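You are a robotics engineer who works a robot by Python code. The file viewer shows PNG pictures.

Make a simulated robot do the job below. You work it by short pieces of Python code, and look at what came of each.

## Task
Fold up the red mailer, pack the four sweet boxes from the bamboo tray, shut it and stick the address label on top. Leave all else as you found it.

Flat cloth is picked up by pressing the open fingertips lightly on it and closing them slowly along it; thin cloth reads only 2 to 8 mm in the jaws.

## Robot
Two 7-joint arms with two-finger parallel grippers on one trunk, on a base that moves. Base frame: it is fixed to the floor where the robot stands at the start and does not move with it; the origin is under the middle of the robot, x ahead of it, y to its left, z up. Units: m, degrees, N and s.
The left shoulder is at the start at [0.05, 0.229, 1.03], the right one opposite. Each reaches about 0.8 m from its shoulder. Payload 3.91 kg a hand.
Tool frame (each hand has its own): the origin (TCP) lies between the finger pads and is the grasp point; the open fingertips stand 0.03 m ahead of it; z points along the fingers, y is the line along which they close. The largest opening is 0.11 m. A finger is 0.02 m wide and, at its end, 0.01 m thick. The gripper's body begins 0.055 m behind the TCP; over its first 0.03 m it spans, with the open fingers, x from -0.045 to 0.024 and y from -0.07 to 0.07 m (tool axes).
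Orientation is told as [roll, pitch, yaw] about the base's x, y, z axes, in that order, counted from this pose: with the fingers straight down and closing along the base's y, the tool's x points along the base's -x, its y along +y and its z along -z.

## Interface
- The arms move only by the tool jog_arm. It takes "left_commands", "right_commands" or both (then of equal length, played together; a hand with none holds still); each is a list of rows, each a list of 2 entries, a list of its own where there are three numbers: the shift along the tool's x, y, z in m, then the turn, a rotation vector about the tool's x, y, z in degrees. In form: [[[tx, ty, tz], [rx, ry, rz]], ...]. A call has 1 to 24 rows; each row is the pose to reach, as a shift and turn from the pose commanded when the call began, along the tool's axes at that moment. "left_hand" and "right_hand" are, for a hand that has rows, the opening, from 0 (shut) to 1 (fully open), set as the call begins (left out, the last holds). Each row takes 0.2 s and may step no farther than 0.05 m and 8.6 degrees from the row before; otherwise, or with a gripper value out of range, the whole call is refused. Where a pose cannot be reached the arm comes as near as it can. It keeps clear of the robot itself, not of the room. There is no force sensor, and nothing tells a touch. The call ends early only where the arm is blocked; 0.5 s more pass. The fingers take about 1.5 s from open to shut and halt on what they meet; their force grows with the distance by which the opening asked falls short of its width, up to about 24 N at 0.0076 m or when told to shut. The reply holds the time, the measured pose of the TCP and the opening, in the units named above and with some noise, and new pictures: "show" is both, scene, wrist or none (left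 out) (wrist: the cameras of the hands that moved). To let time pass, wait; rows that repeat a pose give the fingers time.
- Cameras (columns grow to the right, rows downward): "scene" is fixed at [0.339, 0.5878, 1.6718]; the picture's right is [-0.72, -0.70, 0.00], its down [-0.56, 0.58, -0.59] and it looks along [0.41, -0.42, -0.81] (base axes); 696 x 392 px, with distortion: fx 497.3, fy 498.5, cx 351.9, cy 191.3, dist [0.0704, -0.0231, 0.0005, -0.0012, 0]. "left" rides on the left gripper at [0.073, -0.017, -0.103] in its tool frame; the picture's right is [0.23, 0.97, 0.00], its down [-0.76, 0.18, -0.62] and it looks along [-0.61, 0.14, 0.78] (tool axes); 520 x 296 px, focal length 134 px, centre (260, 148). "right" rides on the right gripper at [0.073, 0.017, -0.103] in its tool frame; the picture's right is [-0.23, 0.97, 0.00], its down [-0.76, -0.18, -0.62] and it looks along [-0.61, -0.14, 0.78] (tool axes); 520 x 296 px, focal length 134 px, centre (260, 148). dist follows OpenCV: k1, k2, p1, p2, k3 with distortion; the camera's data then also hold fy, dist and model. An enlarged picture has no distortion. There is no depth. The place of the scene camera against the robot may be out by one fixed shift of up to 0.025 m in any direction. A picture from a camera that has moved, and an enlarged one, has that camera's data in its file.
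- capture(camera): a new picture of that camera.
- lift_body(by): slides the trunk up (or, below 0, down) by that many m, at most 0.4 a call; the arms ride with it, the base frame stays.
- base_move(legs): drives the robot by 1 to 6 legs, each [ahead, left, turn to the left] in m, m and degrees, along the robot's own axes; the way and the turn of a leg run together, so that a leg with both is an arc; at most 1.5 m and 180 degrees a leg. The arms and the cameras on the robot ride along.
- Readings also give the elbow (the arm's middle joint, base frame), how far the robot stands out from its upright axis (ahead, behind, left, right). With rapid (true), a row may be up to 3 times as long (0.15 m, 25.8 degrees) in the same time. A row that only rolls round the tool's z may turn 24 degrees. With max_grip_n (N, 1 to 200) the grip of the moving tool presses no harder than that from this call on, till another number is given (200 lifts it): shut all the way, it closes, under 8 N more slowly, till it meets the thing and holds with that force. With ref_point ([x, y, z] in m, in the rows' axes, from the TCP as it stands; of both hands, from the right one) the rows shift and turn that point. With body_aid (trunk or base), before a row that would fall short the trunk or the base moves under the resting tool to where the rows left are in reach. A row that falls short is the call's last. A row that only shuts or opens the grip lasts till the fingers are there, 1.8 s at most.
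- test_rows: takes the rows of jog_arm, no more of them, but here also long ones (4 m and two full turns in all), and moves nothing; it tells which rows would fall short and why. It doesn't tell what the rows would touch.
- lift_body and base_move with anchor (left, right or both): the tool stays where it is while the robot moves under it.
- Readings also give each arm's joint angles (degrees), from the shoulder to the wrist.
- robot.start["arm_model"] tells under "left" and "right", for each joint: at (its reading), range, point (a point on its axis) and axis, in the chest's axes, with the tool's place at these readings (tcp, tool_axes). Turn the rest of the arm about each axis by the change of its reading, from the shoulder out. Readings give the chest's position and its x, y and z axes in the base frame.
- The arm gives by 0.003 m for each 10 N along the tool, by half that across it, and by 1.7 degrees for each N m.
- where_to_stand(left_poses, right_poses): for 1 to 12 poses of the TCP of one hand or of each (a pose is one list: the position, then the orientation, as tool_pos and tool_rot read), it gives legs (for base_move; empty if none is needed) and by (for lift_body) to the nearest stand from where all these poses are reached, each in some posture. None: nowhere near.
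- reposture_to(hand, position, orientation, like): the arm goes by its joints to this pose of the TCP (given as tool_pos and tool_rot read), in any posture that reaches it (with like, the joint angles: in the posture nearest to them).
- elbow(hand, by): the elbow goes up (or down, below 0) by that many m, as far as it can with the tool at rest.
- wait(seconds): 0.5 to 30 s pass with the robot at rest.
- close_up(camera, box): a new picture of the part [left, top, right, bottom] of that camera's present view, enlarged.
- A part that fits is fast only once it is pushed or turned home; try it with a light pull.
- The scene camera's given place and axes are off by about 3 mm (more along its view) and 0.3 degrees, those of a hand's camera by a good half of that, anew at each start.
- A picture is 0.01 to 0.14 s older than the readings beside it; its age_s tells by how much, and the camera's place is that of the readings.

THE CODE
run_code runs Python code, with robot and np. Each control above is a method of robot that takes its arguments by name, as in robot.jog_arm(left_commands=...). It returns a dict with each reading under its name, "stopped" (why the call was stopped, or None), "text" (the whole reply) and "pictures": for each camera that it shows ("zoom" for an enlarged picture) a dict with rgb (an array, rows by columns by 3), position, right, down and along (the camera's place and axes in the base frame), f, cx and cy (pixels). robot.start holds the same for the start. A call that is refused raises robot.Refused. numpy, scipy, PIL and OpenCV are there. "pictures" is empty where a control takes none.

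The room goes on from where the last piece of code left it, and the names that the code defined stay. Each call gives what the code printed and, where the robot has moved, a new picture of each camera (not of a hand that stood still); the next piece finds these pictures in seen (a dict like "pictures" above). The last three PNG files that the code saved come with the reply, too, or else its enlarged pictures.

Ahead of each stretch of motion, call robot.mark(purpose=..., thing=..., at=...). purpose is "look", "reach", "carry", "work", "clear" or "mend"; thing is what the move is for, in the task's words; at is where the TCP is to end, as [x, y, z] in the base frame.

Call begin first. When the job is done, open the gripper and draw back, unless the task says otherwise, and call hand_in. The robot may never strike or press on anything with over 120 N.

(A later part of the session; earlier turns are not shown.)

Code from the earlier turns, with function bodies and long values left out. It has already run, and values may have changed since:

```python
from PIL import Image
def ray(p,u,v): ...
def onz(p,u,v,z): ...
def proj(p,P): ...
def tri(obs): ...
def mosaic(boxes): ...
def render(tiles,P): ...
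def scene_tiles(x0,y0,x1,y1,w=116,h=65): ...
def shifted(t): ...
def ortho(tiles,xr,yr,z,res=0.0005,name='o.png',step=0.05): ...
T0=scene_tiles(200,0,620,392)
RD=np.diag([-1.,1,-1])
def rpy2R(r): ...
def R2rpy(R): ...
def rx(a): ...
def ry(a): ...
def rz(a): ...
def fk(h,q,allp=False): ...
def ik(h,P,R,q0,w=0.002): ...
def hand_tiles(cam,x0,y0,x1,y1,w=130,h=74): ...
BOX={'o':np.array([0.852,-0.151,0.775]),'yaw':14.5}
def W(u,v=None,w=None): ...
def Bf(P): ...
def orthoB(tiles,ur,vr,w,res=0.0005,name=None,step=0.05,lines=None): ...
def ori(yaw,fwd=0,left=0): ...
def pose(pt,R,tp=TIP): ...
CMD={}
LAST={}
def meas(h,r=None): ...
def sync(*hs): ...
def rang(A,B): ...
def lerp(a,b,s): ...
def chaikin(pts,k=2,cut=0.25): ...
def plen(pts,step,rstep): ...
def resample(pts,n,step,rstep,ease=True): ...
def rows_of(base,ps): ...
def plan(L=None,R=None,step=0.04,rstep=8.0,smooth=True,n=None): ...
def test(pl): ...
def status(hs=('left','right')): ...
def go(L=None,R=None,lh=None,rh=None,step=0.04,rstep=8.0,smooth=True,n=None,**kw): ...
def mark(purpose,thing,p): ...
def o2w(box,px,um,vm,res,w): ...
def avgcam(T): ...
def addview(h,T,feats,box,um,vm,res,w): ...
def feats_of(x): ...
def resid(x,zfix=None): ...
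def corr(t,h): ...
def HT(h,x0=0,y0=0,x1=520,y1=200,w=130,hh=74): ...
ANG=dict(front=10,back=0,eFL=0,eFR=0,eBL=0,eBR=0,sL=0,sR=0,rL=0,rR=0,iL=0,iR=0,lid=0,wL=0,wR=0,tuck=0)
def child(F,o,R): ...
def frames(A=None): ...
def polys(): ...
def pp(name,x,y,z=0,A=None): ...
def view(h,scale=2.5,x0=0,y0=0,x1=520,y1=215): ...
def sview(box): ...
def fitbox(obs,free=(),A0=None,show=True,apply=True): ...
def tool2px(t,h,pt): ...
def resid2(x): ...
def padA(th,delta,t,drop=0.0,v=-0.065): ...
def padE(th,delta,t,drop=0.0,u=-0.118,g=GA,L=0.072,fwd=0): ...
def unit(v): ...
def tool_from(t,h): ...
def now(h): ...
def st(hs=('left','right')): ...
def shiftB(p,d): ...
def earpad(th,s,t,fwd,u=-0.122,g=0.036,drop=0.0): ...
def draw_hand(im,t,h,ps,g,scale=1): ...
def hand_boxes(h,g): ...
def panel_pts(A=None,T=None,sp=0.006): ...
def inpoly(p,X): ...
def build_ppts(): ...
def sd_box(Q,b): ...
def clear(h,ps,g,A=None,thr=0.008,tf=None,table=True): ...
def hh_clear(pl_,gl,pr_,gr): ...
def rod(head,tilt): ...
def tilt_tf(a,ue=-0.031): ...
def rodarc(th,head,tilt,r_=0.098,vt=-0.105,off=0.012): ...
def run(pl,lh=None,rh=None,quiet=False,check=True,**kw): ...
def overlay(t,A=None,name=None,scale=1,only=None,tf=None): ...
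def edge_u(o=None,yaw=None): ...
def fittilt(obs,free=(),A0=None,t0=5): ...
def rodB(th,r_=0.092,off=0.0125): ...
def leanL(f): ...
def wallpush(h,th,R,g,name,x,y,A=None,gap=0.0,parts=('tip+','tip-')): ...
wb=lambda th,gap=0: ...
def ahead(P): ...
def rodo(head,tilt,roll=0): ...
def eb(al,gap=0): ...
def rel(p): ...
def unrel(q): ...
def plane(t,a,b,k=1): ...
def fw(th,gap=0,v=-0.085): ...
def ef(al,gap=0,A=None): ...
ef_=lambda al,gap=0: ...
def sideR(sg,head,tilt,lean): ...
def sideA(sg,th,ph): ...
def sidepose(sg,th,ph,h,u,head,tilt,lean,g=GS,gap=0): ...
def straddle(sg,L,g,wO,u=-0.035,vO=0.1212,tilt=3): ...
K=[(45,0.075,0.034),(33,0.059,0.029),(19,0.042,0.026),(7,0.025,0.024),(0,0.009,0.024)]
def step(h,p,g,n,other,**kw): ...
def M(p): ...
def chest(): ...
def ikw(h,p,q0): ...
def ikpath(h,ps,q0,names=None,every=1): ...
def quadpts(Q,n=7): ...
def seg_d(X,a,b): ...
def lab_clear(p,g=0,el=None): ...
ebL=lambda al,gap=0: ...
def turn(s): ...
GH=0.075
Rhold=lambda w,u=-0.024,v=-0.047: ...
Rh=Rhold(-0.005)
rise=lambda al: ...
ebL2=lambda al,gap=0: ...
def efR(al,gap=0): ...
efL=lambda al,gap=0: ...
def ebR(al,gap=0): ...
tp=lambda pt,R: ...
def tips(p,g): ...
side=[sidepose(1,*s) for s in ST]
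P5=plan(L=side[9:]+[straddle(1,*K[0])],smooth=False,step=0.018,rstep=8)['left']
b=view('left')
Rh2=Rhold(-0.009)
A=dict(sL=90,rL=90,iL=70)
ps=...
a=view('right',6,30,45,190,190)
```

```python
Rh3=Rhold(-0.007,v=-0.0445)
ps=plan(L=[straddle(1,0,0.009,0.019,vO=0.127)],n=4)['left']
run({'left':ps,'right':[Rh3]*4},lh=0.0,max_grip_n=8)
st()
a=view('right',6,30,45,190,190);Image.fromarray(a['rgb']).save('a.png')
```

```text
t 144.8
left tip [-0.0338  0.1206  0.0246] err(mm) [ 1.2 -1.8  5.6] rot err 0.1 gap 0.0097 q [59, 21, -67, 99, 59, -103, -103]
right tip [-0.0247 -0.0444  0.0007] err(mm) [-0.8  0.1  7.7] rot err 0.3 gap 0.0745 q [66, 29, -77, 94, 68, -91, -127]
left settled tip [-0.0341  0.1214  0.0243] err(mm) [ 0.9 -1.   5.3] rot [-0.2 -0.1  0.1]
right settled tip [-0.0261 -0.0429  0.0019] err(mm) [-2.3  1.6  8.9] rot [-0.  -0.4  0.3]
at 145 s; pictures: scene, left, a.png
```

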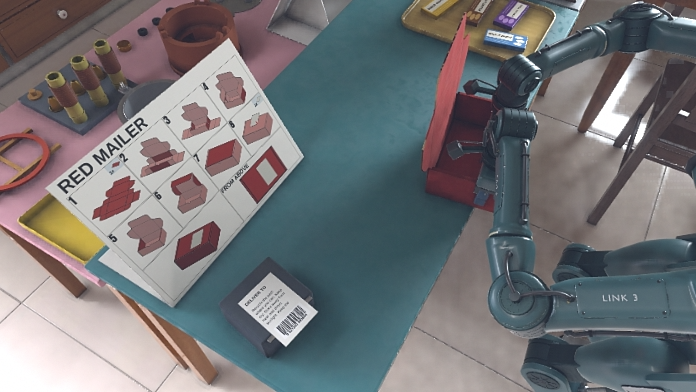

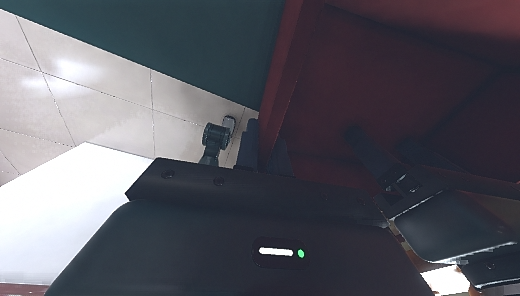

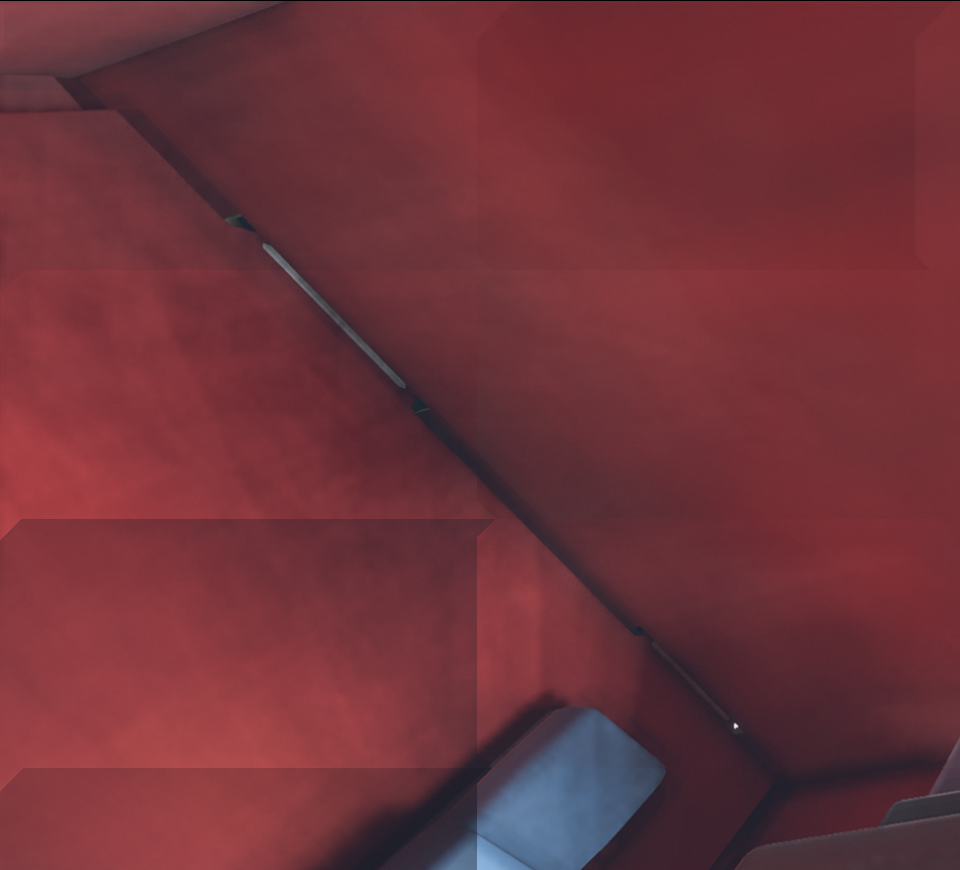

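```python
print(robot.start['text'][:1500])
z=sview([395,0,565,70]);Image.fromarray(z['rgb']).resize((1392,780),Image.BICUBIC).save('a.png')
print(len(T0),[ (t['rgb'].shape,round(t['f'])) for t in T0][:3])
```

```text
time_s: 0.0
left_tool_pos: [0.3659, 0.1984, 1.0115]
left_tool_rot: [0.0, -0.1, 0.0]
left_finger_gap: 0.1099
left_joint angles: [97.3, 48.4, -64.6, 115.3, -71.0, 115.2, -107.7]
left_elbow: [0.2653, 0.4488, 1.066]
right_tool_pos: [0.4136, -0.0481, 1.0068]
right_tool_rot: [0.1, 0.0, 0.0]
right_finger_gap: 0.1099
right_joint angles: [119.7, 22.2, -96.2, 95.6, -62.3, 92.7, -107.5]
right_elbow: [0.3079, -0.328, 1.1724]
trunk travel left (down, up): [-0.25, 0.253]
robot x, y, heading: [0.0016, -0.0028, -0.1]
stands out: [0.459, 0.295, 0.517, 0.387]
chest position: [-0.001, -0.0003, 1.0301]
chest axes: [[1.0, 0.0, 0.0], [0.0, 1.0, 0.0], [0.0, 0.0, 1.0]]
35 [((390, 696, 3), 3011), ((390, 696, 3), 2996), ((390, 696, 3), 2988)]
at 145 s; pictures: a.png
```

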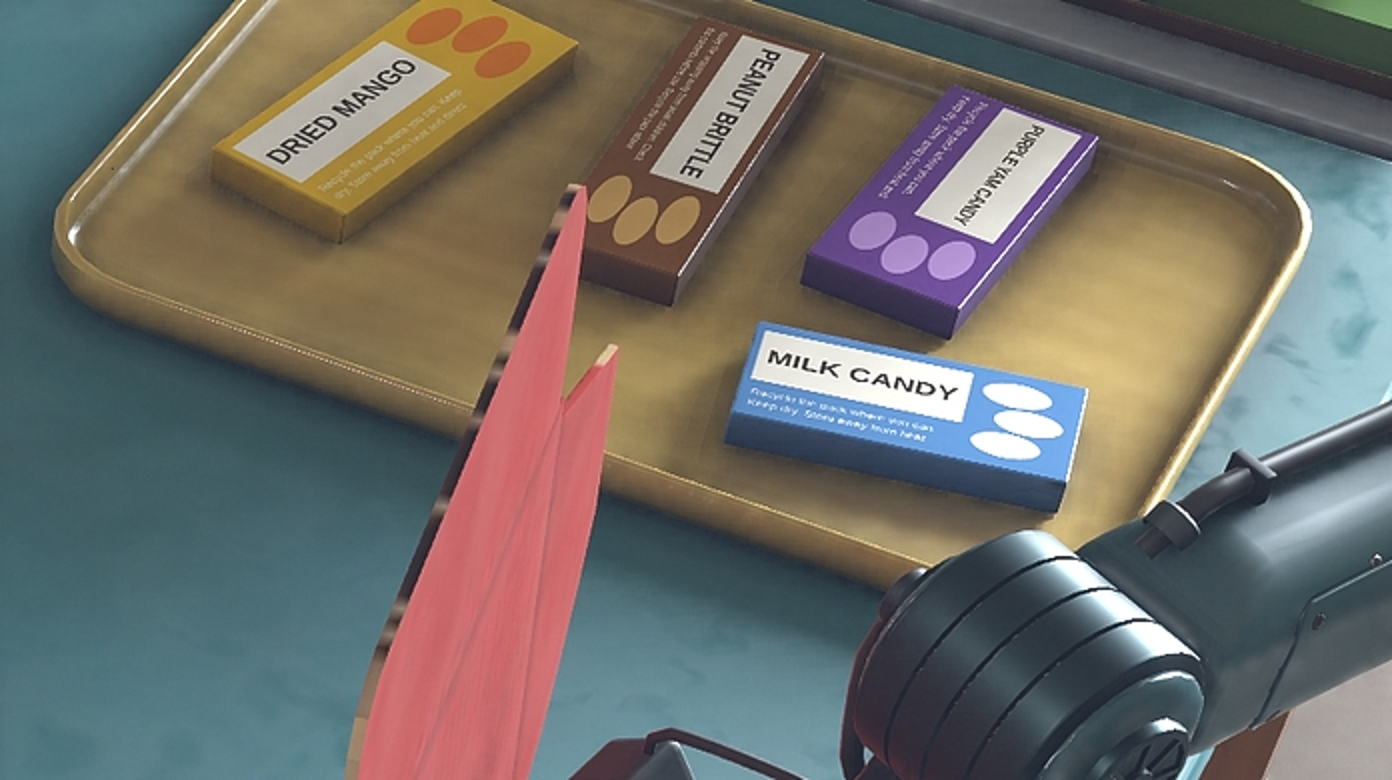

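```python
ZS=z
SWP={'milk':dict(top=[(760,321),(729,413),(1064,481),(1087,389)],bot={1:(724,444),2:(1057,513)}),
     'yam':dict(top=[(955,86),(806,253),(958,308),(1098,136)],bot={1:(801,284),2:(951,339)}),
     'peanut':dict(top=[(700,14),None,(678,277),(825,52)],bot={2:(672,306)}),
     'mango':dict(top=[None,(213,149),(343,215),(578,41)],bot={1:(212,180),2:(341,242)})}
h2=lambda p:((p[0]+0.5)/2-0.5,(p[1]+0.5)/2-0.5)
zt=0.7816+0.004
SW={}
for k,d in SWP.items():
    hs=[]
    for i,p in d['bot'].items():
        B=onz(ZS,*h2(p),zt);o,dr=ray(ZS,*h2(d['top'][i]));t=((B-o)[:2]@dr[:2])/(dr[:2]@dr[:2]);hs.append((o+t*dr)[2]-zt)
    h=np.mean(hs);C=[None if p is None else onz(ZS,*h2(p),zt+h) for p in d['top']]
    for i in range(4):
        if C[i] is None: C[i]=C[i-1]+C[(i+1)%4]-C[(i+2)%4]
    C=np.array(C);e=np.roll(C,-1,0)-C;L=np.linalg.norm(e,axis=1);j=np.argmax(L[:2]);dl=e[j]-e[j+2]
    SW[k]=dict(c=C.mean(0),yaw=np.degrees(np.arctan2(dl[1],dl[0])),C=C,h=h)
    print(k,'h',np.round(hs,4),'centre',C.mean(0).round(4),'sides',L.round(4),'yaw %.1f'%SW[k]['yaw'],'robot frame',ahead(C.mean(0)).round(3))
TR=[onz(ZS,*h2(p),0.7816+0.022) for p in [(70,270),(470,410),(900,570),(1150,500),(1305,220),(1250,150),(520,0),(235,0)]]
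print('tray rim',[ahead(p)[:2].round(3).tolist() for p in TR])
print('box',ahead(BOX['o']))
Ts=[shifted(t) for t in T0]
ortho(Ts,(0.6,1.3),(-0.95,-0.25),0.80,res=0.0008,name='a.png');
```

```text
milk h [0.0122 0.0125] centre [ 0.8323 -0.5287  0.798 ] sides [0.0526 0.1098 0.0509 0.1096] yaw -155.0 robot frame [ 0.578 -0.489  0.798]
yam h [0.0122 0.0123] centre [ 0.8857 -0.6366  0.7978] sides [0.1205 0.0558 0.12   0.0542] yaw 99.2 robot frame [ 0.602 -0.607  0.798]
peanut h [0.0116] centre [ 0.971  -0.5983  0.7972] sides [0.1516 0.048  0.1516 0.048 ] yaw 105.5 robot frame [ 0.695 -0.591  0.797]
mango h [0.0124 0.0108] centre [ 1.0626 -0.5491  0.7972] sides [0.1417 0.0571 0.1417 0.0571] yaw 91.7 robot frame [ 0.796 -0.566  0.797]
tray rim [[0.848, -0.407], [0.7, -0.405], [0.55, -0.398], [0.491, -0.471], [0.491, -0.644], [0.52, -0.674], [0.777, -0.633], [0.867, -0.581]]
box [ 0.4951 -0.0578  0.7816]
at 145 s; pictures: a.png
```

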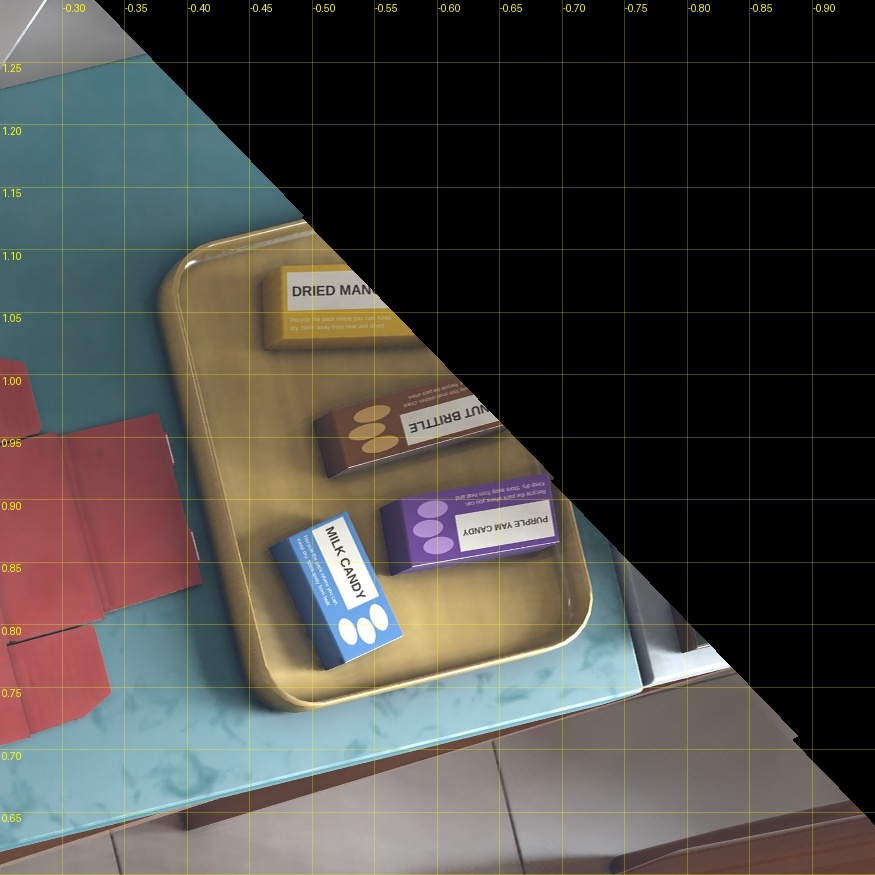

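```python
z1=sview([470,200,696,392]);Image.fromarray(z1['rgb']).resize((1392,780),Image.BICUBIC).save('a.png')
z2=sview([530,0,696,230]);Image.fromarray(z2['rgb']).resize((1392,780),Image.BICUBIC).save('b.png')
z3=view('left',3,0,60,280,296);Image.fromarray(z3['rgb']).save('c.png')
print(robot.where_to_stand(right_poses=[[1.0626,-0.5491,0.818,0,0,91.7],[0.8323,-0.5287,0.818,0,0,25],[0.80,-0.17,0.83,0,0,104.4]])['text'])
```

```text
legs: [[0.225, -0.225, 0.0], [0.0, 0.0, 15.0]]
by: 0.0
at 145 s; pictures: scene, a.png, b.png, c.png
```

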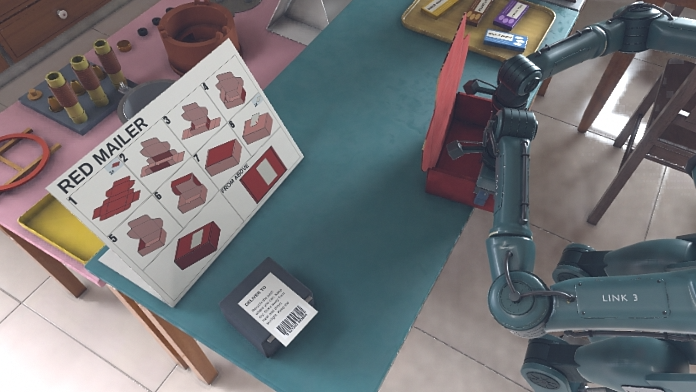

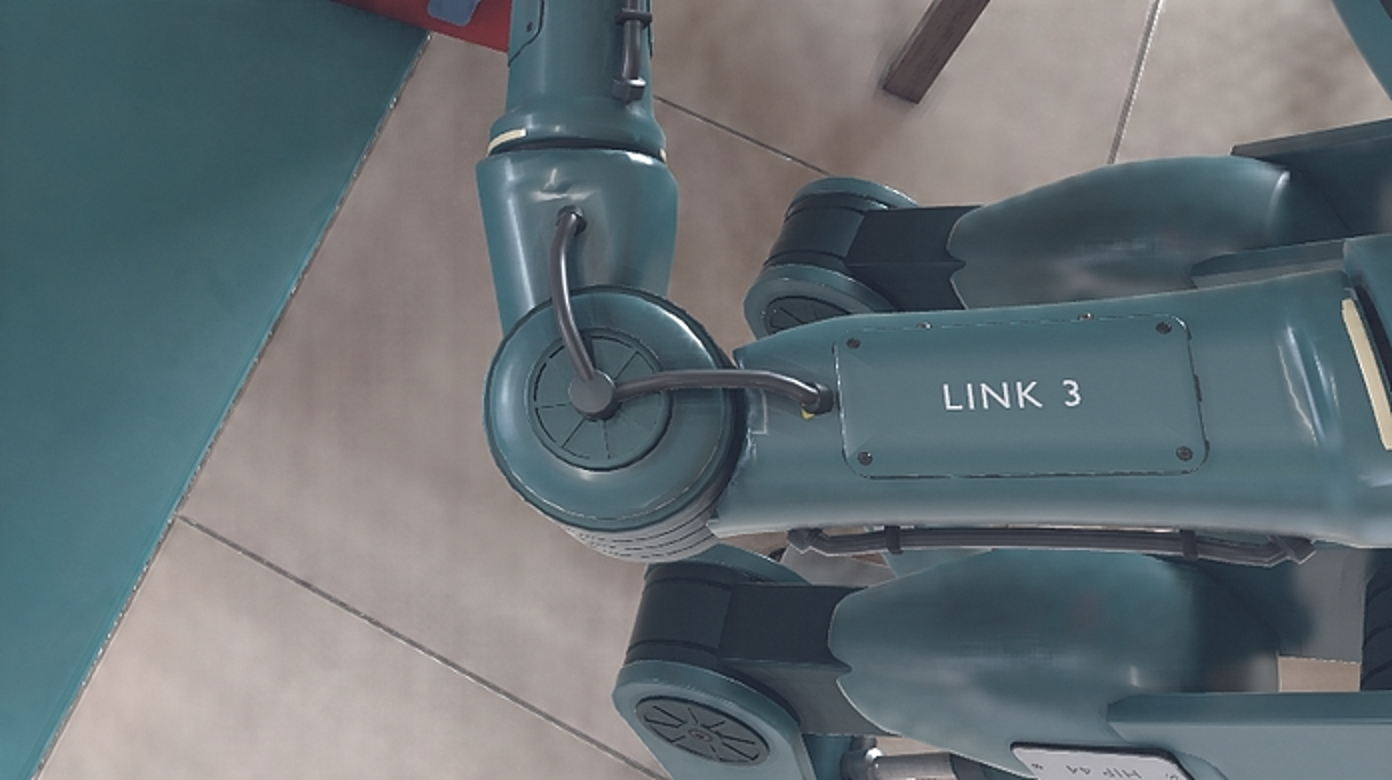

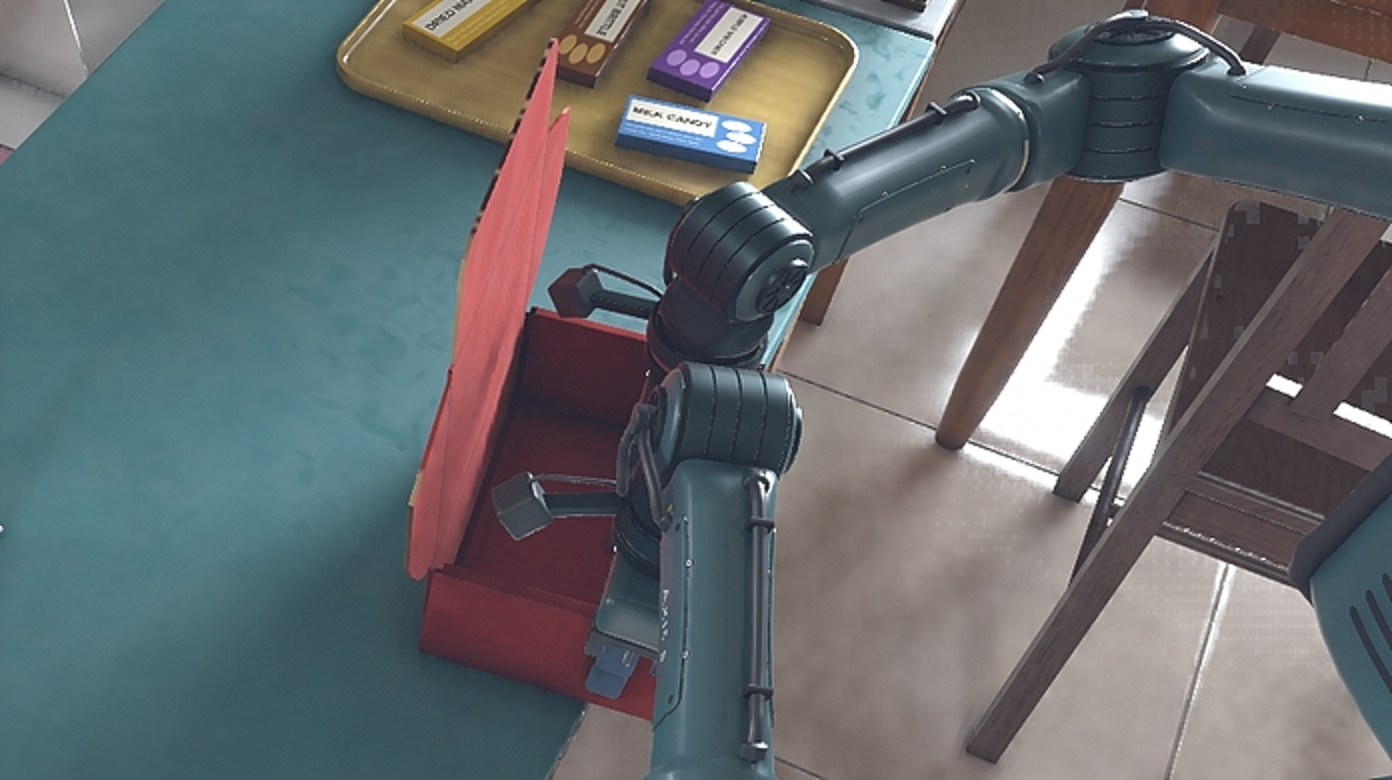

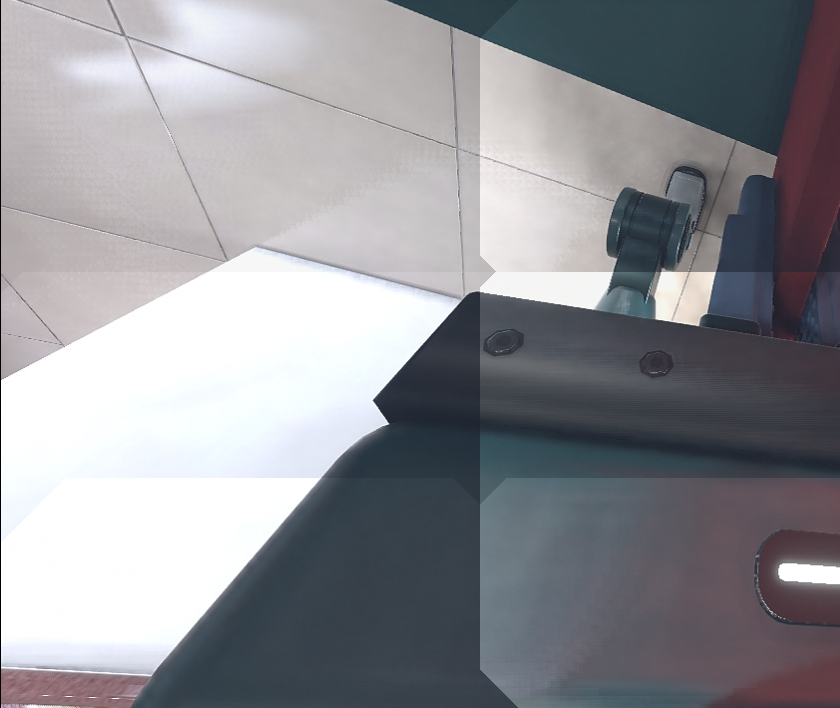

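```python
X,e=tri([(z1,*h2((702,736))),(z3,614,222)]);print('left knee outer disc',ahead(X),e)
for nm,p in [('chair back leg',(985,757)),('chair leg 2',(1070,497)),('wood table leg',(950,447)),('our table leg',(812,322))]:
    print(nm,ahead(onz(z2,*h2(p),0.0)).round(3))
# chair's back post: follow it up, assuming it stays over its foot's x in the robot frame
for p in [(1160,480),(1365,215)]:
    print([ahead(onz(z2,*h2(p),z_)).round(3).tolist() for z_ in (0.4,0.5,0.7,0.8)])
print('toe',ahead(onz(z3,688,168,0.03)))
for p in [(835,630),(1110,715),(1280,660)]:
    o,d=ray(z1,*h2(p));o_=ahead(o);d_=d@rz(14.4);print(p,[(o_+d_*(y-o_[1])/d_[1]).round(3).tolist() for y in (0.13,0.18)])
```

```text
left knee outer disc [0.15   0.1941 0.4304] [0.0004430757949381979, 0.00044307579493822063]
chair back leg [ 0.083 -0.668  0.   ]
chair leg 2 [ 0.088 -1.12   0.   ]
wood table leg [ 0.245 -1.131  0.   ]
our table leg [ 0.474 -1.272  0.   ]
[[0.085, -0.745, 0.4], [0.108, -0.63, 0.5], [0.154, -0.398, 0.7], [0.176, -0.283, 0.8]]
[[-0.035, -1.269, 0.4], [-0.003, -1.112, 0.5], [0.062, -0.798, 0.7], [0.094, -0.641, 0.8]]
toe [0.0832 0.1388 0.03  ]
(835, 630) [[0.115, 0.13, 0.502], [0.137, 0.18, 0.601]]
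(1110, 715) [[-0.011, 0.13, 0.556], [0.022, 0.18, 0.651]]
(1280, 660) [[-0.032, 0.13, 0.682], [0.002, 0.18, 0.766]]
at 145 s; pictures: none, as the robot has not moved
```

```python
BOX['o']=W(0,0.0035,0);ANG.update(sL=90,rL=90,iL=90,eFL=90,eBL=90,front=89.5,back=88)
def RW(a,l,z):
    r=LAST['r']['robot x, y, heading'];return np.array([r[0],r[1],0])+rz(r[2])@np.array([a,l,z])
BOX2=dict(o=BOX['o'].copy(),yaw=BOX['yaw']);BOX3=dict(o=RW(0.61,-0.118,0.7816),yaw=14.4)
Lg=rel(straddle(1,0,0.009,0.0255,vO=0.1225));print(Bf(meas('left')[0]),Lg[0])
def down(yaw): return rz(yaw)@RD
# which way round for the right hand over the mango
c0,A0=chest()
def ik_at(h,p,q0,d=(0.20,-0.19),dz=0):
    c=c0+rz(14.4)@np.array([d[0],d[1],dz]);return ik(h,A0.T@(p[0]-c),A0.T@p[1],np.array(q0,float))
for nm,yaws in (('mango',(91.7,-88.3)),('peanut',(105.5,-74.5)),('yam',(99.2,-80.8)),('milk',(25,-155))):
    for y in yaws:
        p=(SW[nm]['c']+[0,0,0.02],down(y));q,e,er=ik_at('right',p,[66,29,-77,94,68,-91,-127+((-157-y+180)%360-180)*-1]);print(nm,y,'cam side',(rz(-14.4)@p[1][:,0]).round(1),q.round(),round(e,4),round(er,1))
for y in (104.4,-75.6):
    p=(BOX3['o']+[0,0,0.035],down(y));print('box',y,[x.round(3) for x in ik_at('right',p,[66,29,-77,94,68,-91,-37])])
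```

```text
[-0.0354  0.1172  0.0546] [-0.0366  0.118   0.0555]
mango 91.7 cam side [-0.2 -1.   0. ] [ 67.  37. -61.  49.  67. -89. -69.] 0.0 0.0
mango -88.3 cam side [0.2 1.  0. ] [ 107.   41. -147.   91.   62.  -37. -172.] 0.0479 33.7
peanut 105.5 cam side [ 0. -1.  0.] [ 58.  59. -62.  82.  74. -88. -71.] 0.0 0.0
peanut -74.5 cam side [-0.  1.  0.] [ 108.   54. -147.  109.   46.  -47. -172.] 0.0597 35.3
yam 99.2 cam side [-0.1 -1.   0. ] [ 58.  77. -72. 103.  80. -79. -59.] 0.0 0.0
yam -80.8 cam side [0.1 1.  0. ] [ 110.   62. -147.  121.   50.  -61. -172.] 0.0639 30.4
milk 25 cam side [-1.  -0.2  0. ] [ 137.  -23. -147.  144.   51.  -40. -172.] 0.2046 39.2
milk -155 cam side [1.  0.2 0. ] [  61.   69.  -76.  118.   74.  -83. -141.] 0.0 0.0
box 104.4 [array([ 65.078,   1.706, -79.713,  84.381,  64.261, -96.184, -10.917]), np.float64(0.0), np.float64(0.001)]
box -75.6 [array([  96.275,   -1.746, -116.098,   91.53 ,   89.965,  -63.184,
       -172.   ]), np.float64(0.012), np.float64(7.46)]
at 145 s; pictures: none, as the robot has not moved
```

```python
Rpre=(RW(0.55,-0.37,0.95),down(97))
up=Rhold(0.125,-0.034,-0.05)
mid=(RW(0.47,-0.22,0.96),lerp(up,Rpre,0.45)[1])
pR=plan(R=[up,mid,Rpre],step=0.045,rstep=8.4)['right'];n=len(pR);print(n)
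def turn(s):
    s=np.clip(s,0,1);s=s*s*(3-2*s);return dict(o=BOX2['o']+(BOX3['o']-BOX2['o'])*s,yaw=BOX2['yaw']+(BOX3['yaw']-BOX2['yaw'])*s)
pL=[];bad=False
for i in range(n):
    BOX.update(turn((i+1-4)/(n-4)));pL.append(unrel(Lg))
    c=[x for x in clear('right',pR[i],GH,thr=0.008)];hh=hh_clear(pL[i],0.01,pR[i],GH)[0]
    if c or hh<0.03: print(i,c,hh)
    if i>0 and (any(x[2]<4 for x in c) or hh<0.02): bad=True
BOX.update(BOX2)
if not bad:
    mark('carry','mailer (onto the table)',pL[-1])
    run({'left':pL,'right':pR},lh=0.0,max_grip_n=20)
    BOX.update(o=BOX3['o'].copy(),yaw=BOX3['yaw'])
    st()
    b=view('left');overlay(b,None,'b.png')
```

```text
16
0 [('lid', 'cam', 7.6), ('rR', 'carr+', 7.5), ('iR', 'carr+', 7.5)] 0.0264
1 [] 0.028
t 148.3
left tip [0.0878 0.0402 0.0259] err(mm) [-0.  -1.3  0.4] rot err 0.3 gap 0.0093 q [72, 0, -71, 51, 62, -90, -132]
right tip [ 0.0053 -0.3207  0.136 ] err(mm) [-1.  -0.3 -2.4] rot err 0.3 gap 0.0745 q [80, 50, -69, 72, 80, -101, -62]
left settled tip [-0.0351  0.1181  0.0237] err(mm) [-0.1 -0.1 -1.8] rot [ 0.2 -0.1  0.1]
right settled tip [-0.0619 -0.2508  0.1365] err(mm) [-1.8  1.1 -1.9] rot [0.1 0.2 0.1]
at 148 s; pictures: scene, right, left, b.png
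```

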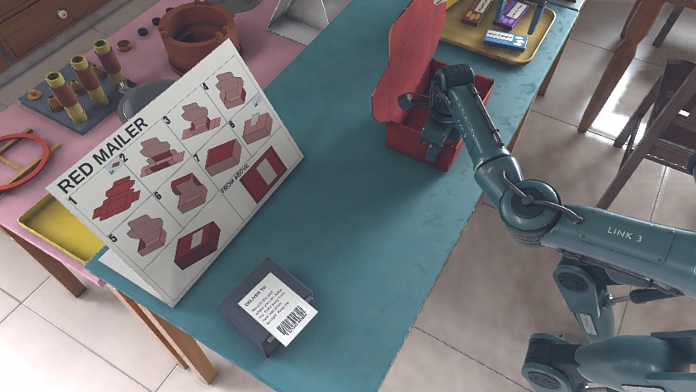

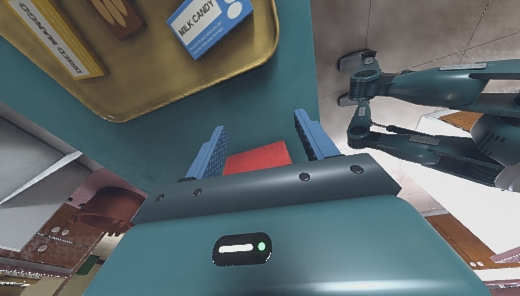

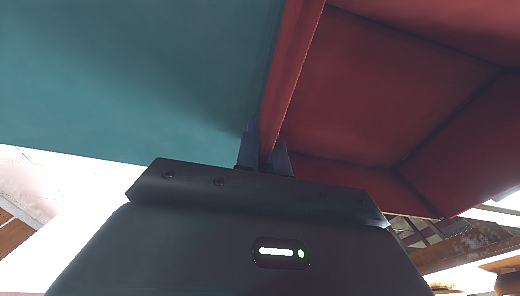

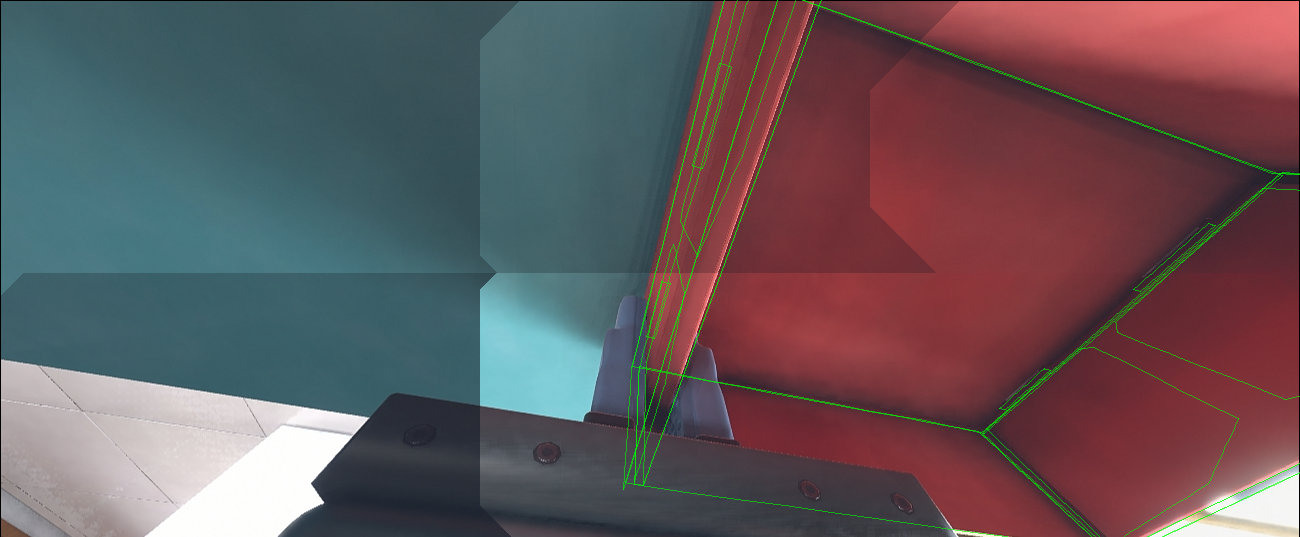

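```python
Lpark=(RW(0.37,0.30,0.99),lerp(CMD['left'],(CMD['left'][0],down(-165.6+45)),1)[1])
mark('clear','mailer left side wall',Lpark)
run({'left':[CMD['left'],shiftB(CMD['left'],[0,0,0.012])]},lh=0.03,max_grip_n=200)
z3=sview([380,40,510,180]);Image.fromarray(z3['rgb']).save('c.png')
b=view('left');Image.fromarray(b['rgb']).save('b.png')
```

```text
t 149.6
left tip [-0.0328  0.1174  0.0356] err(mm) [ 2.2 -0.6 -1.9] rot err 0.3 gap 0.0299 q [73, 0, -71, 52, 62, -92, -132]
at 150 s; pictures: scene, left, c.png, b.png
```

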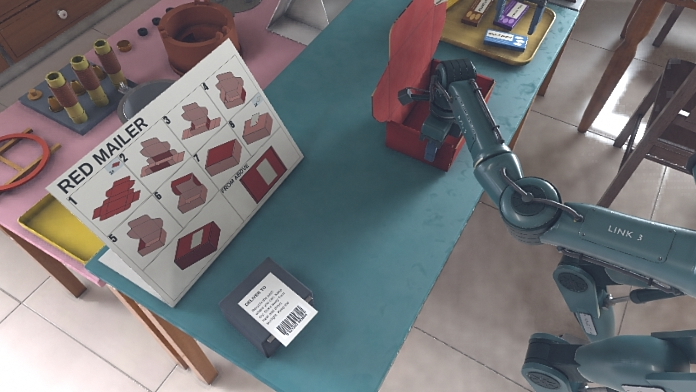

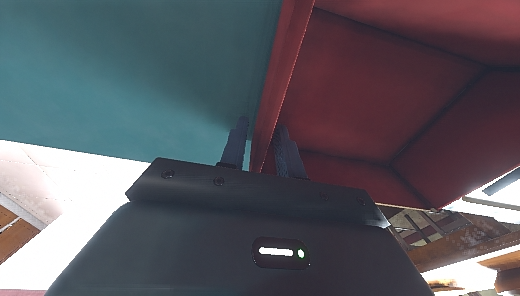

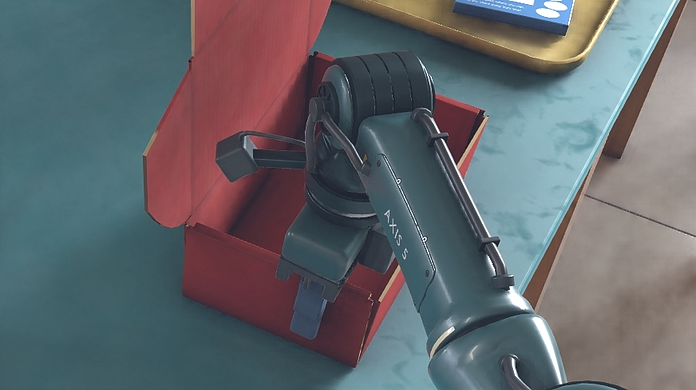

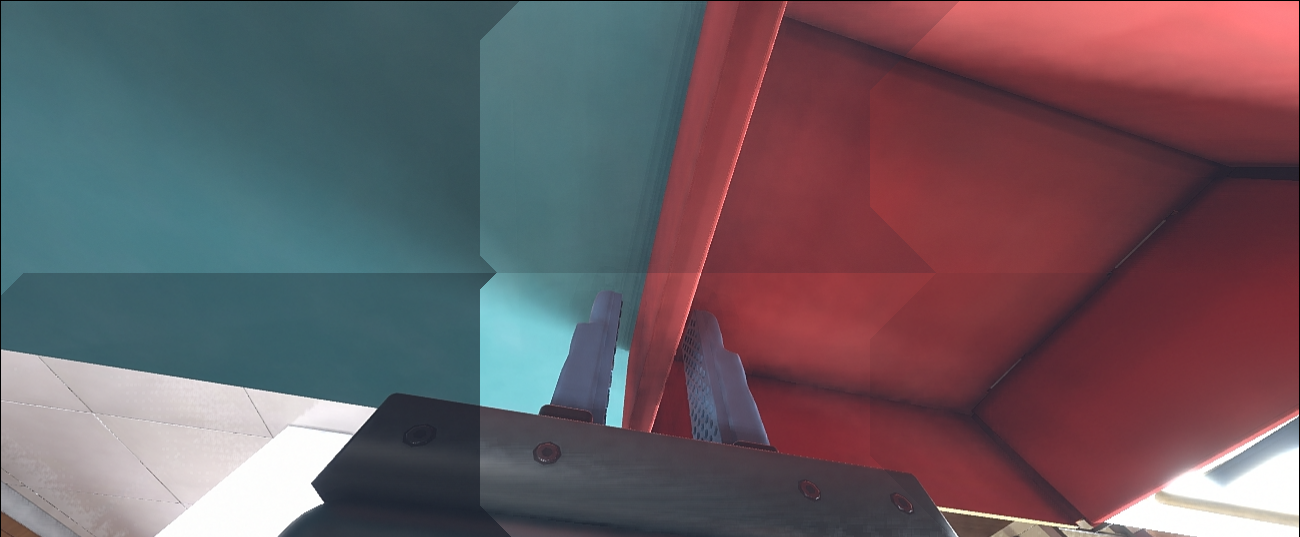

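```python
Lpark=(RW(0.395,0.32,0.99),CMD['left'][1])
mark('clear','mailer left side wall',Lpark)
go(L=[shiftB(CMD['left'],[-0.004,0.0,0.10]),Lpark],step=0.048,quiet=True)
def move_base(legs):
    r0=LAST['r']['robot x, y, heading'];c0_,A0_=chest()
    r=robot.base_move(legs=legs);LAST['r']=r;print(r['text'])
    for h in ('left','right'): CMD[h]=lerp(now(h),meas(h),0.5)
    return r
robot.mark(purpose='reach',thing='dried mango box',at=[round(float(x),3) for x in Rpre[0]+rz(14.4)@np.array([0.2,-0.19,0])])
r=move_base([[0.20,-0.19,0]])
a=view('right');Image.fromarray(a['rgb']).save('a.png');b=view('left');overlay(b,None,'b.png')
```

```text
time_s: 154.6
left_tool_pos: [0.6927, 0.0822, 0.9902]
left_tool_rot: [-0.2, 3.0, -165.7]
left_finger_gap: 0.0299
left_joint angles: [80.8, 70.8, -67.5, 117.2, 91.4, -101.7, -134.6]
left_elbow: [0.4251, 0.214, 1.1106]
right_tool_pos: [1.014, -0.5482, 0.9483]
right_tool_rot: [0.2, 0.1, 97.4]
right_finger_gap: 0.0745
right_joint angles: [79.6, 49.9, -68.8, 72.3, 79.5, -100.6, -62.5]
right_elbow: [0.7609, -0.6976, 1.0864]
trunk travel left (down, up): [-0.339, 0.164]
robot x, y, heading: [0.3904, -0.3267, 14.4]
stands out: [0.604, 0.295, 0.583, 0.52]
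chest position: [0.3929, -0.3282, 1.1194]
chest axes: [[0.9672, 0.254, 0.0003], [-0.254, 0.9672, -0.0004], [-0.0004, 0.0003, 1.0]]
at 155 s; pictures: scene, right, left, a.png, b.png
```

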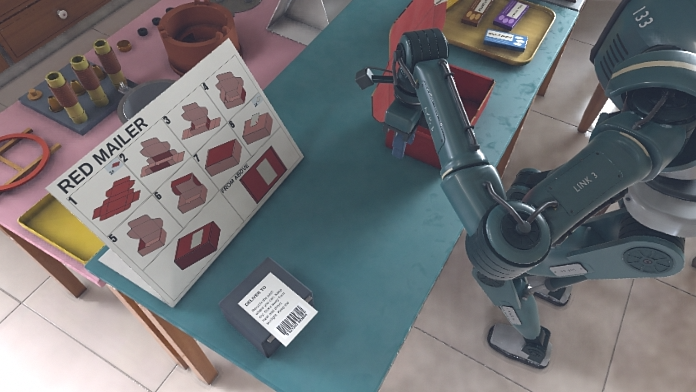

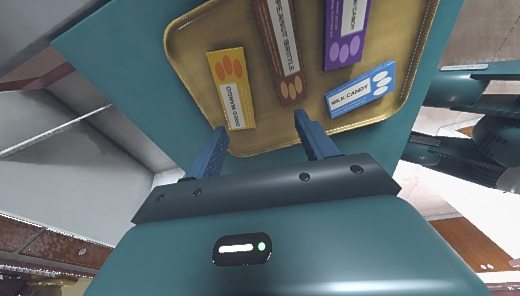

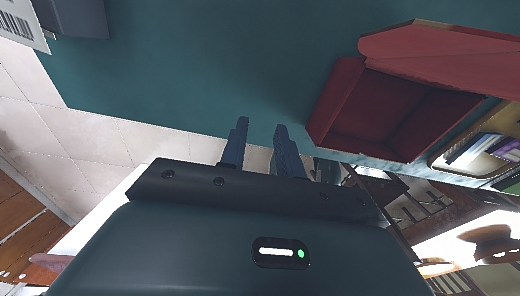

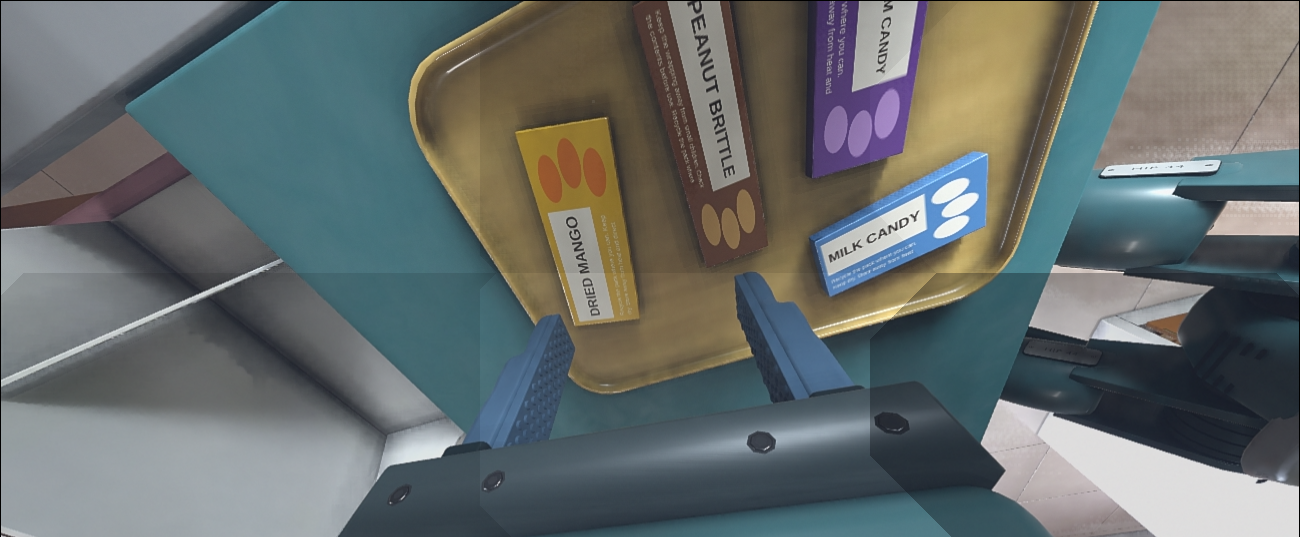

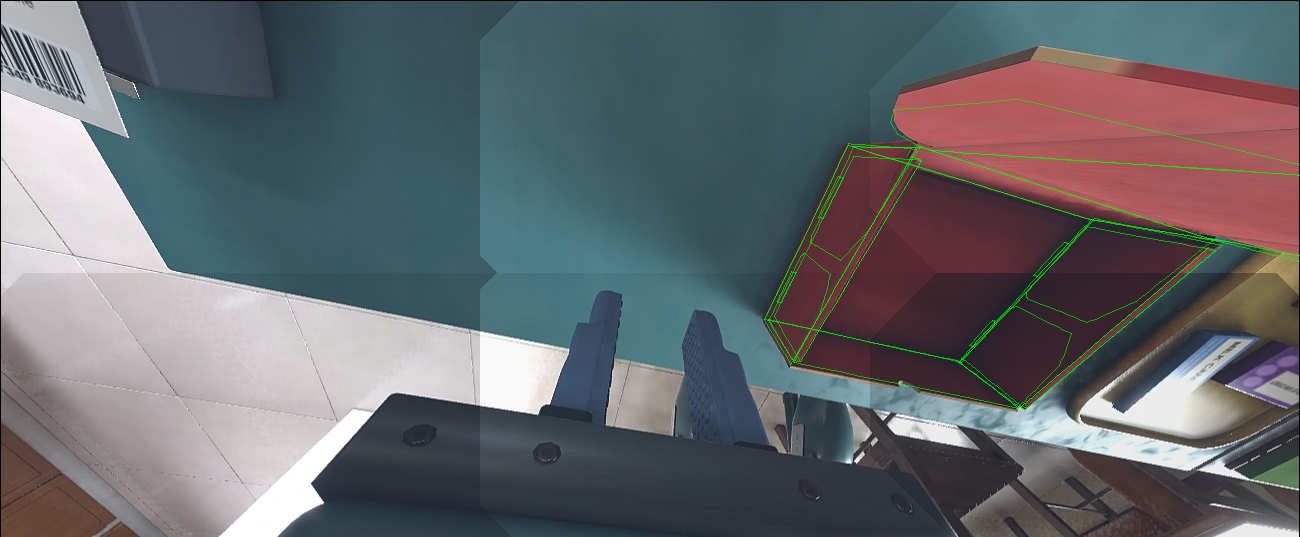

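```python
a=view('right',4,190,0,410,140);Image.fromarray(a['rgb']).save('a.png');AR=a
ZS2=sview([420,0,540,60]);Image.fromarray(ZS2['rgb']).resize((1392,780),Image.BICUBIC).save('b.png')
```

```text
at 155 s; pictures: a.png, b.png
```

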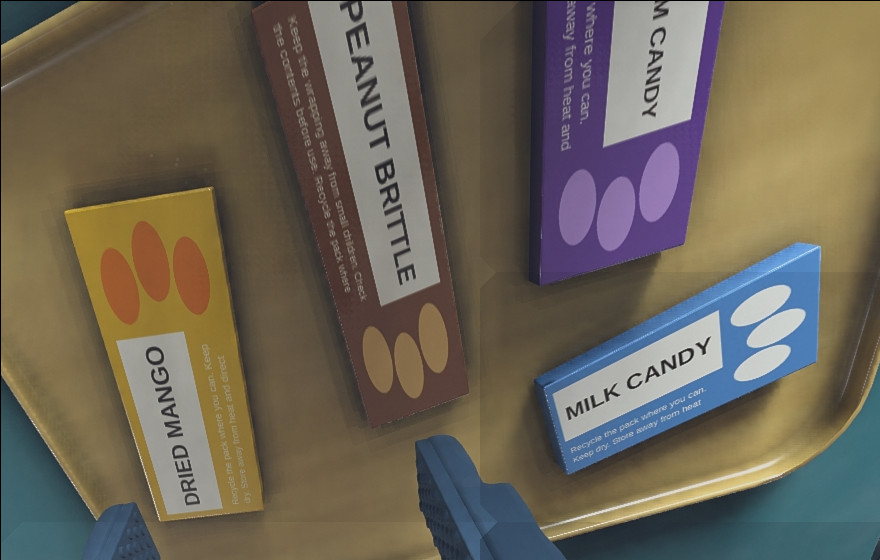

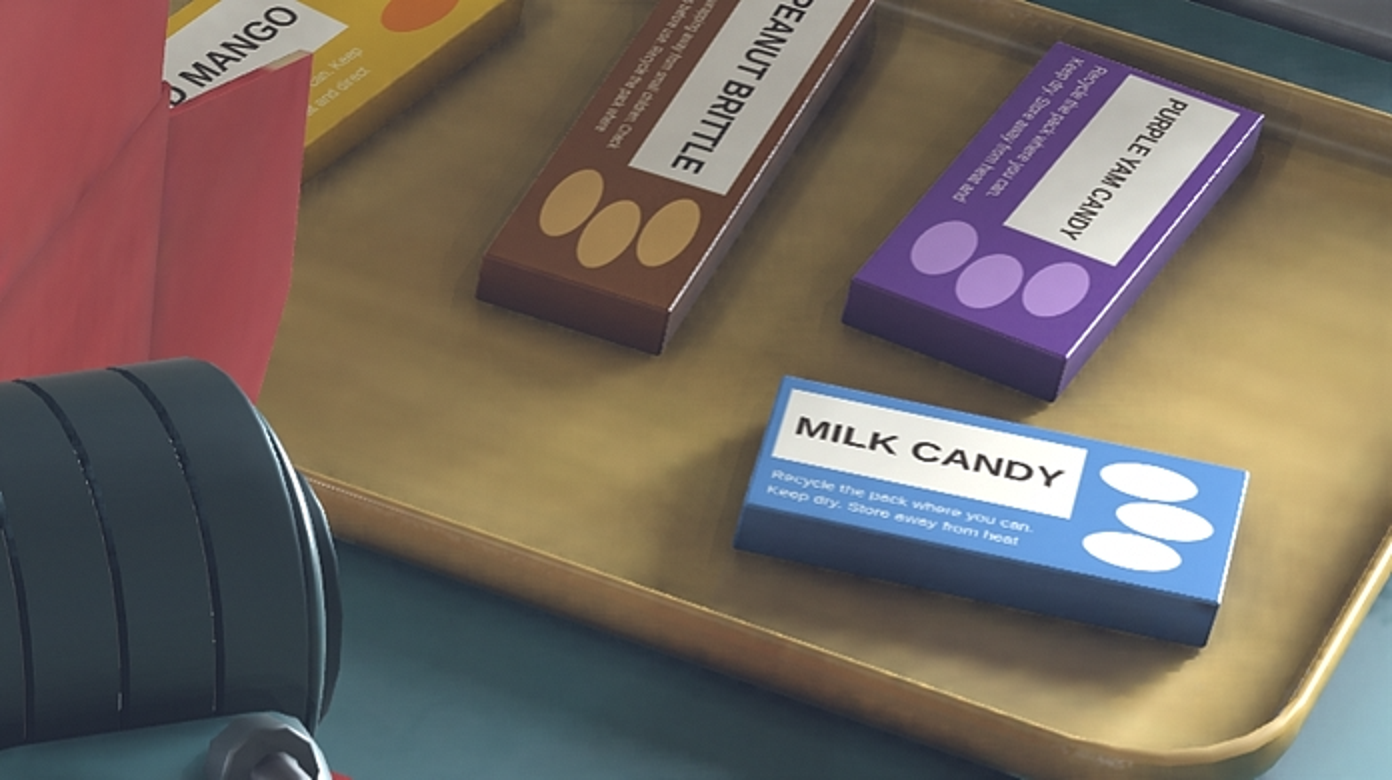

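```python
MT={'mango':[(ZS,(213,149),(161,520)),(ZS,(343,215),(262,510)),(ZS,(578,41),(212,188))],
    'peanut':[(ZS2,(485,257),(373,427)),(ZS2,(669,312),(468,394))],
    'yam':[(ZS2,(852,280),(541,284)),(ZS2,(1066,357),(684,243))],
    'milk':[(ZS2,(785,376),(543,387)),(ZS2,(741,505),(567,473)),(ZS2,(1218,602),(817,361)),(ZS2,(1248,471),(821,246))]}
for k,v in MT.items():
    for t,ps_,pr in v:
        X,e=tri([(t,*h2(ps_)),(AR,*pr)]);print(k,X.round(4),'e %.1f'%(e[0]*1000),' on z=.798: hand',onz(AR,*pr,0.798)[:2].round(4),'scene',onz(t,*h2(ps_),0.798)[:2].round(4))
# bottoms seen by the hand camera
for nm,top,bot in [('milk',(543,387),(535,381)),('yam',(541,284),(531,282))]: pass
for nm,t,top,bot in [('milk',ZS2,(741,505),(735,547)),('milk',ZS2,(1218,602),(1205,646)),('yam',ZS2,(852,280),(843,322)),('yam',ZS2,(1066,357),(1054,401)),('peanut',ZS2,(485,257),(476,298)),('peanut',ZS2,(669,312),(659,354))]:
    T=onz(t,*h2(top),0.80);P_=[proj(t,T-[0,0,h]) for h in np.arange(0.005,0.03,0.0005)];i=np.argmin([np.linalg.norm(p-h2(bot)) for p in P_]);print(nm,'h',0.005+0.0005*i,np.linalg.norm(P_[i]-h2(bot)).round(1))
```

```text
mango [ 1.0865 -0.4753  0.7987] e 1.0  on z=.798: hand [ 1.0858 -0.4754] scene [ 1.0884 -0.4764]
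mango [ 1.0304 -0.4766  0.7991] e 0.0  on z=.798: hand [ 1.0305 -0.476 ] scene [ 1.0313 -0.478 ]
mango [ 1.0323 -0.6146  0.8016] e 0.4  on z=.798: hand [ 1.0323 -0.6147] scene [ 1.0355 -0.6195]
peanut [ 0.9718 -0.5162  0.7989] e 0.0  on z=.798: hand [ 0.9717 -0.5159] scene [ 0.9724 -0.5174]
peanut [ 0.9273 -0.5283  0.7993] e 1.2  on z=.798: hand [ 0.9279 -0.5272] scene [ 0.9272 -0.5306]
yam [ 0.9028 -0.5703  0.7988] e 0.8  on z=.798: hand [ 0.9032 -0.5698] scene [ 0.9028 -0.5721]
yam [ 0.8487 -0.5796  0.7988] e 1.7  on z=.798: hand [ 0.8498 -0.5786] scene [ 0.8483 -0.5826]
milk [ 0.893  -0.5278  0.7985] e 1.3  on z=.798: hand [ 0.8939 -0.5269] scene [ 0.8925 -0.5294]
milk [ 0.8721 -0.4816  0.7977] e 0.7  on z=.798: hand [ 0.873  -0.4815] scene [ 0.8714 -0.4817]
milk [ 0.7724 -0.527   0.7981] e 1.8  on z=.798: hand [ 0.7742 -0.5262] scene [ 0.7715 -0.5291]
milk [ 0.7937 -0.573   0.7982] e 1.8  on z=.798: hand [ 0.7953 -0.572 ] scene [ 0.793  -0.5754]
milk h 0.0115 2.1
milk h 0.0125 0.7
yam h 0.012 0.9
yam h 0.0125 0.4
peanut h 0.0115 0.6
peanut h 0.012 0.3
at 155 s; pictures: none, as the robot has not moved
```

```python
SW={'mango':dict(c=(1.059,-0.545),yaw=90.7,w=0.0553,l=0.139,name='dried mango box'),'peanut':dict(c=(0.969,-0.593),yaw=105.0,w=0.0455,l=0.148,name='peanut brittle box'),
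    'yam':dict(c=(0.886,-0.633),yaw=99.3,w=0.054,l=0.119,name='purple yam candy box'),'milk':dict(c=(0.834,-0.527),yaw=204.5,w=0.050,l=0.108,name='milk candy box')}
ZT=0.789
def gp(k,dz=0): s=SW[k];return (np.array([*s['c'],ZT+0.03+dz]),down(s['yaw']))
GO=0.076
mark('reach',SW['mango']['name'],gp('mango'))
go(R=[gp('mango',0.05),gp('mango',0.012),gp('mango')],rh=GO,step=0.04)
st(['right'])
a=view('right');Image.fromarray(a['rgb']).save('a.png')
```

```text
t 156.0
right tip [ 0.1821 -0.4417  0.0073] err(mm) [-0.9  1.9 -0.1] rot err 0.1 gap 0.0757 q [70, 39, -70, 50, 74, -86, -66]
right settled tip [ 0.1813 -0.4414  0.006 ] err(mm) [-1.8  2.2 -1.4] rot [-0.  0.  0.]
at 156 s; pictures: scene, right, a.png
```

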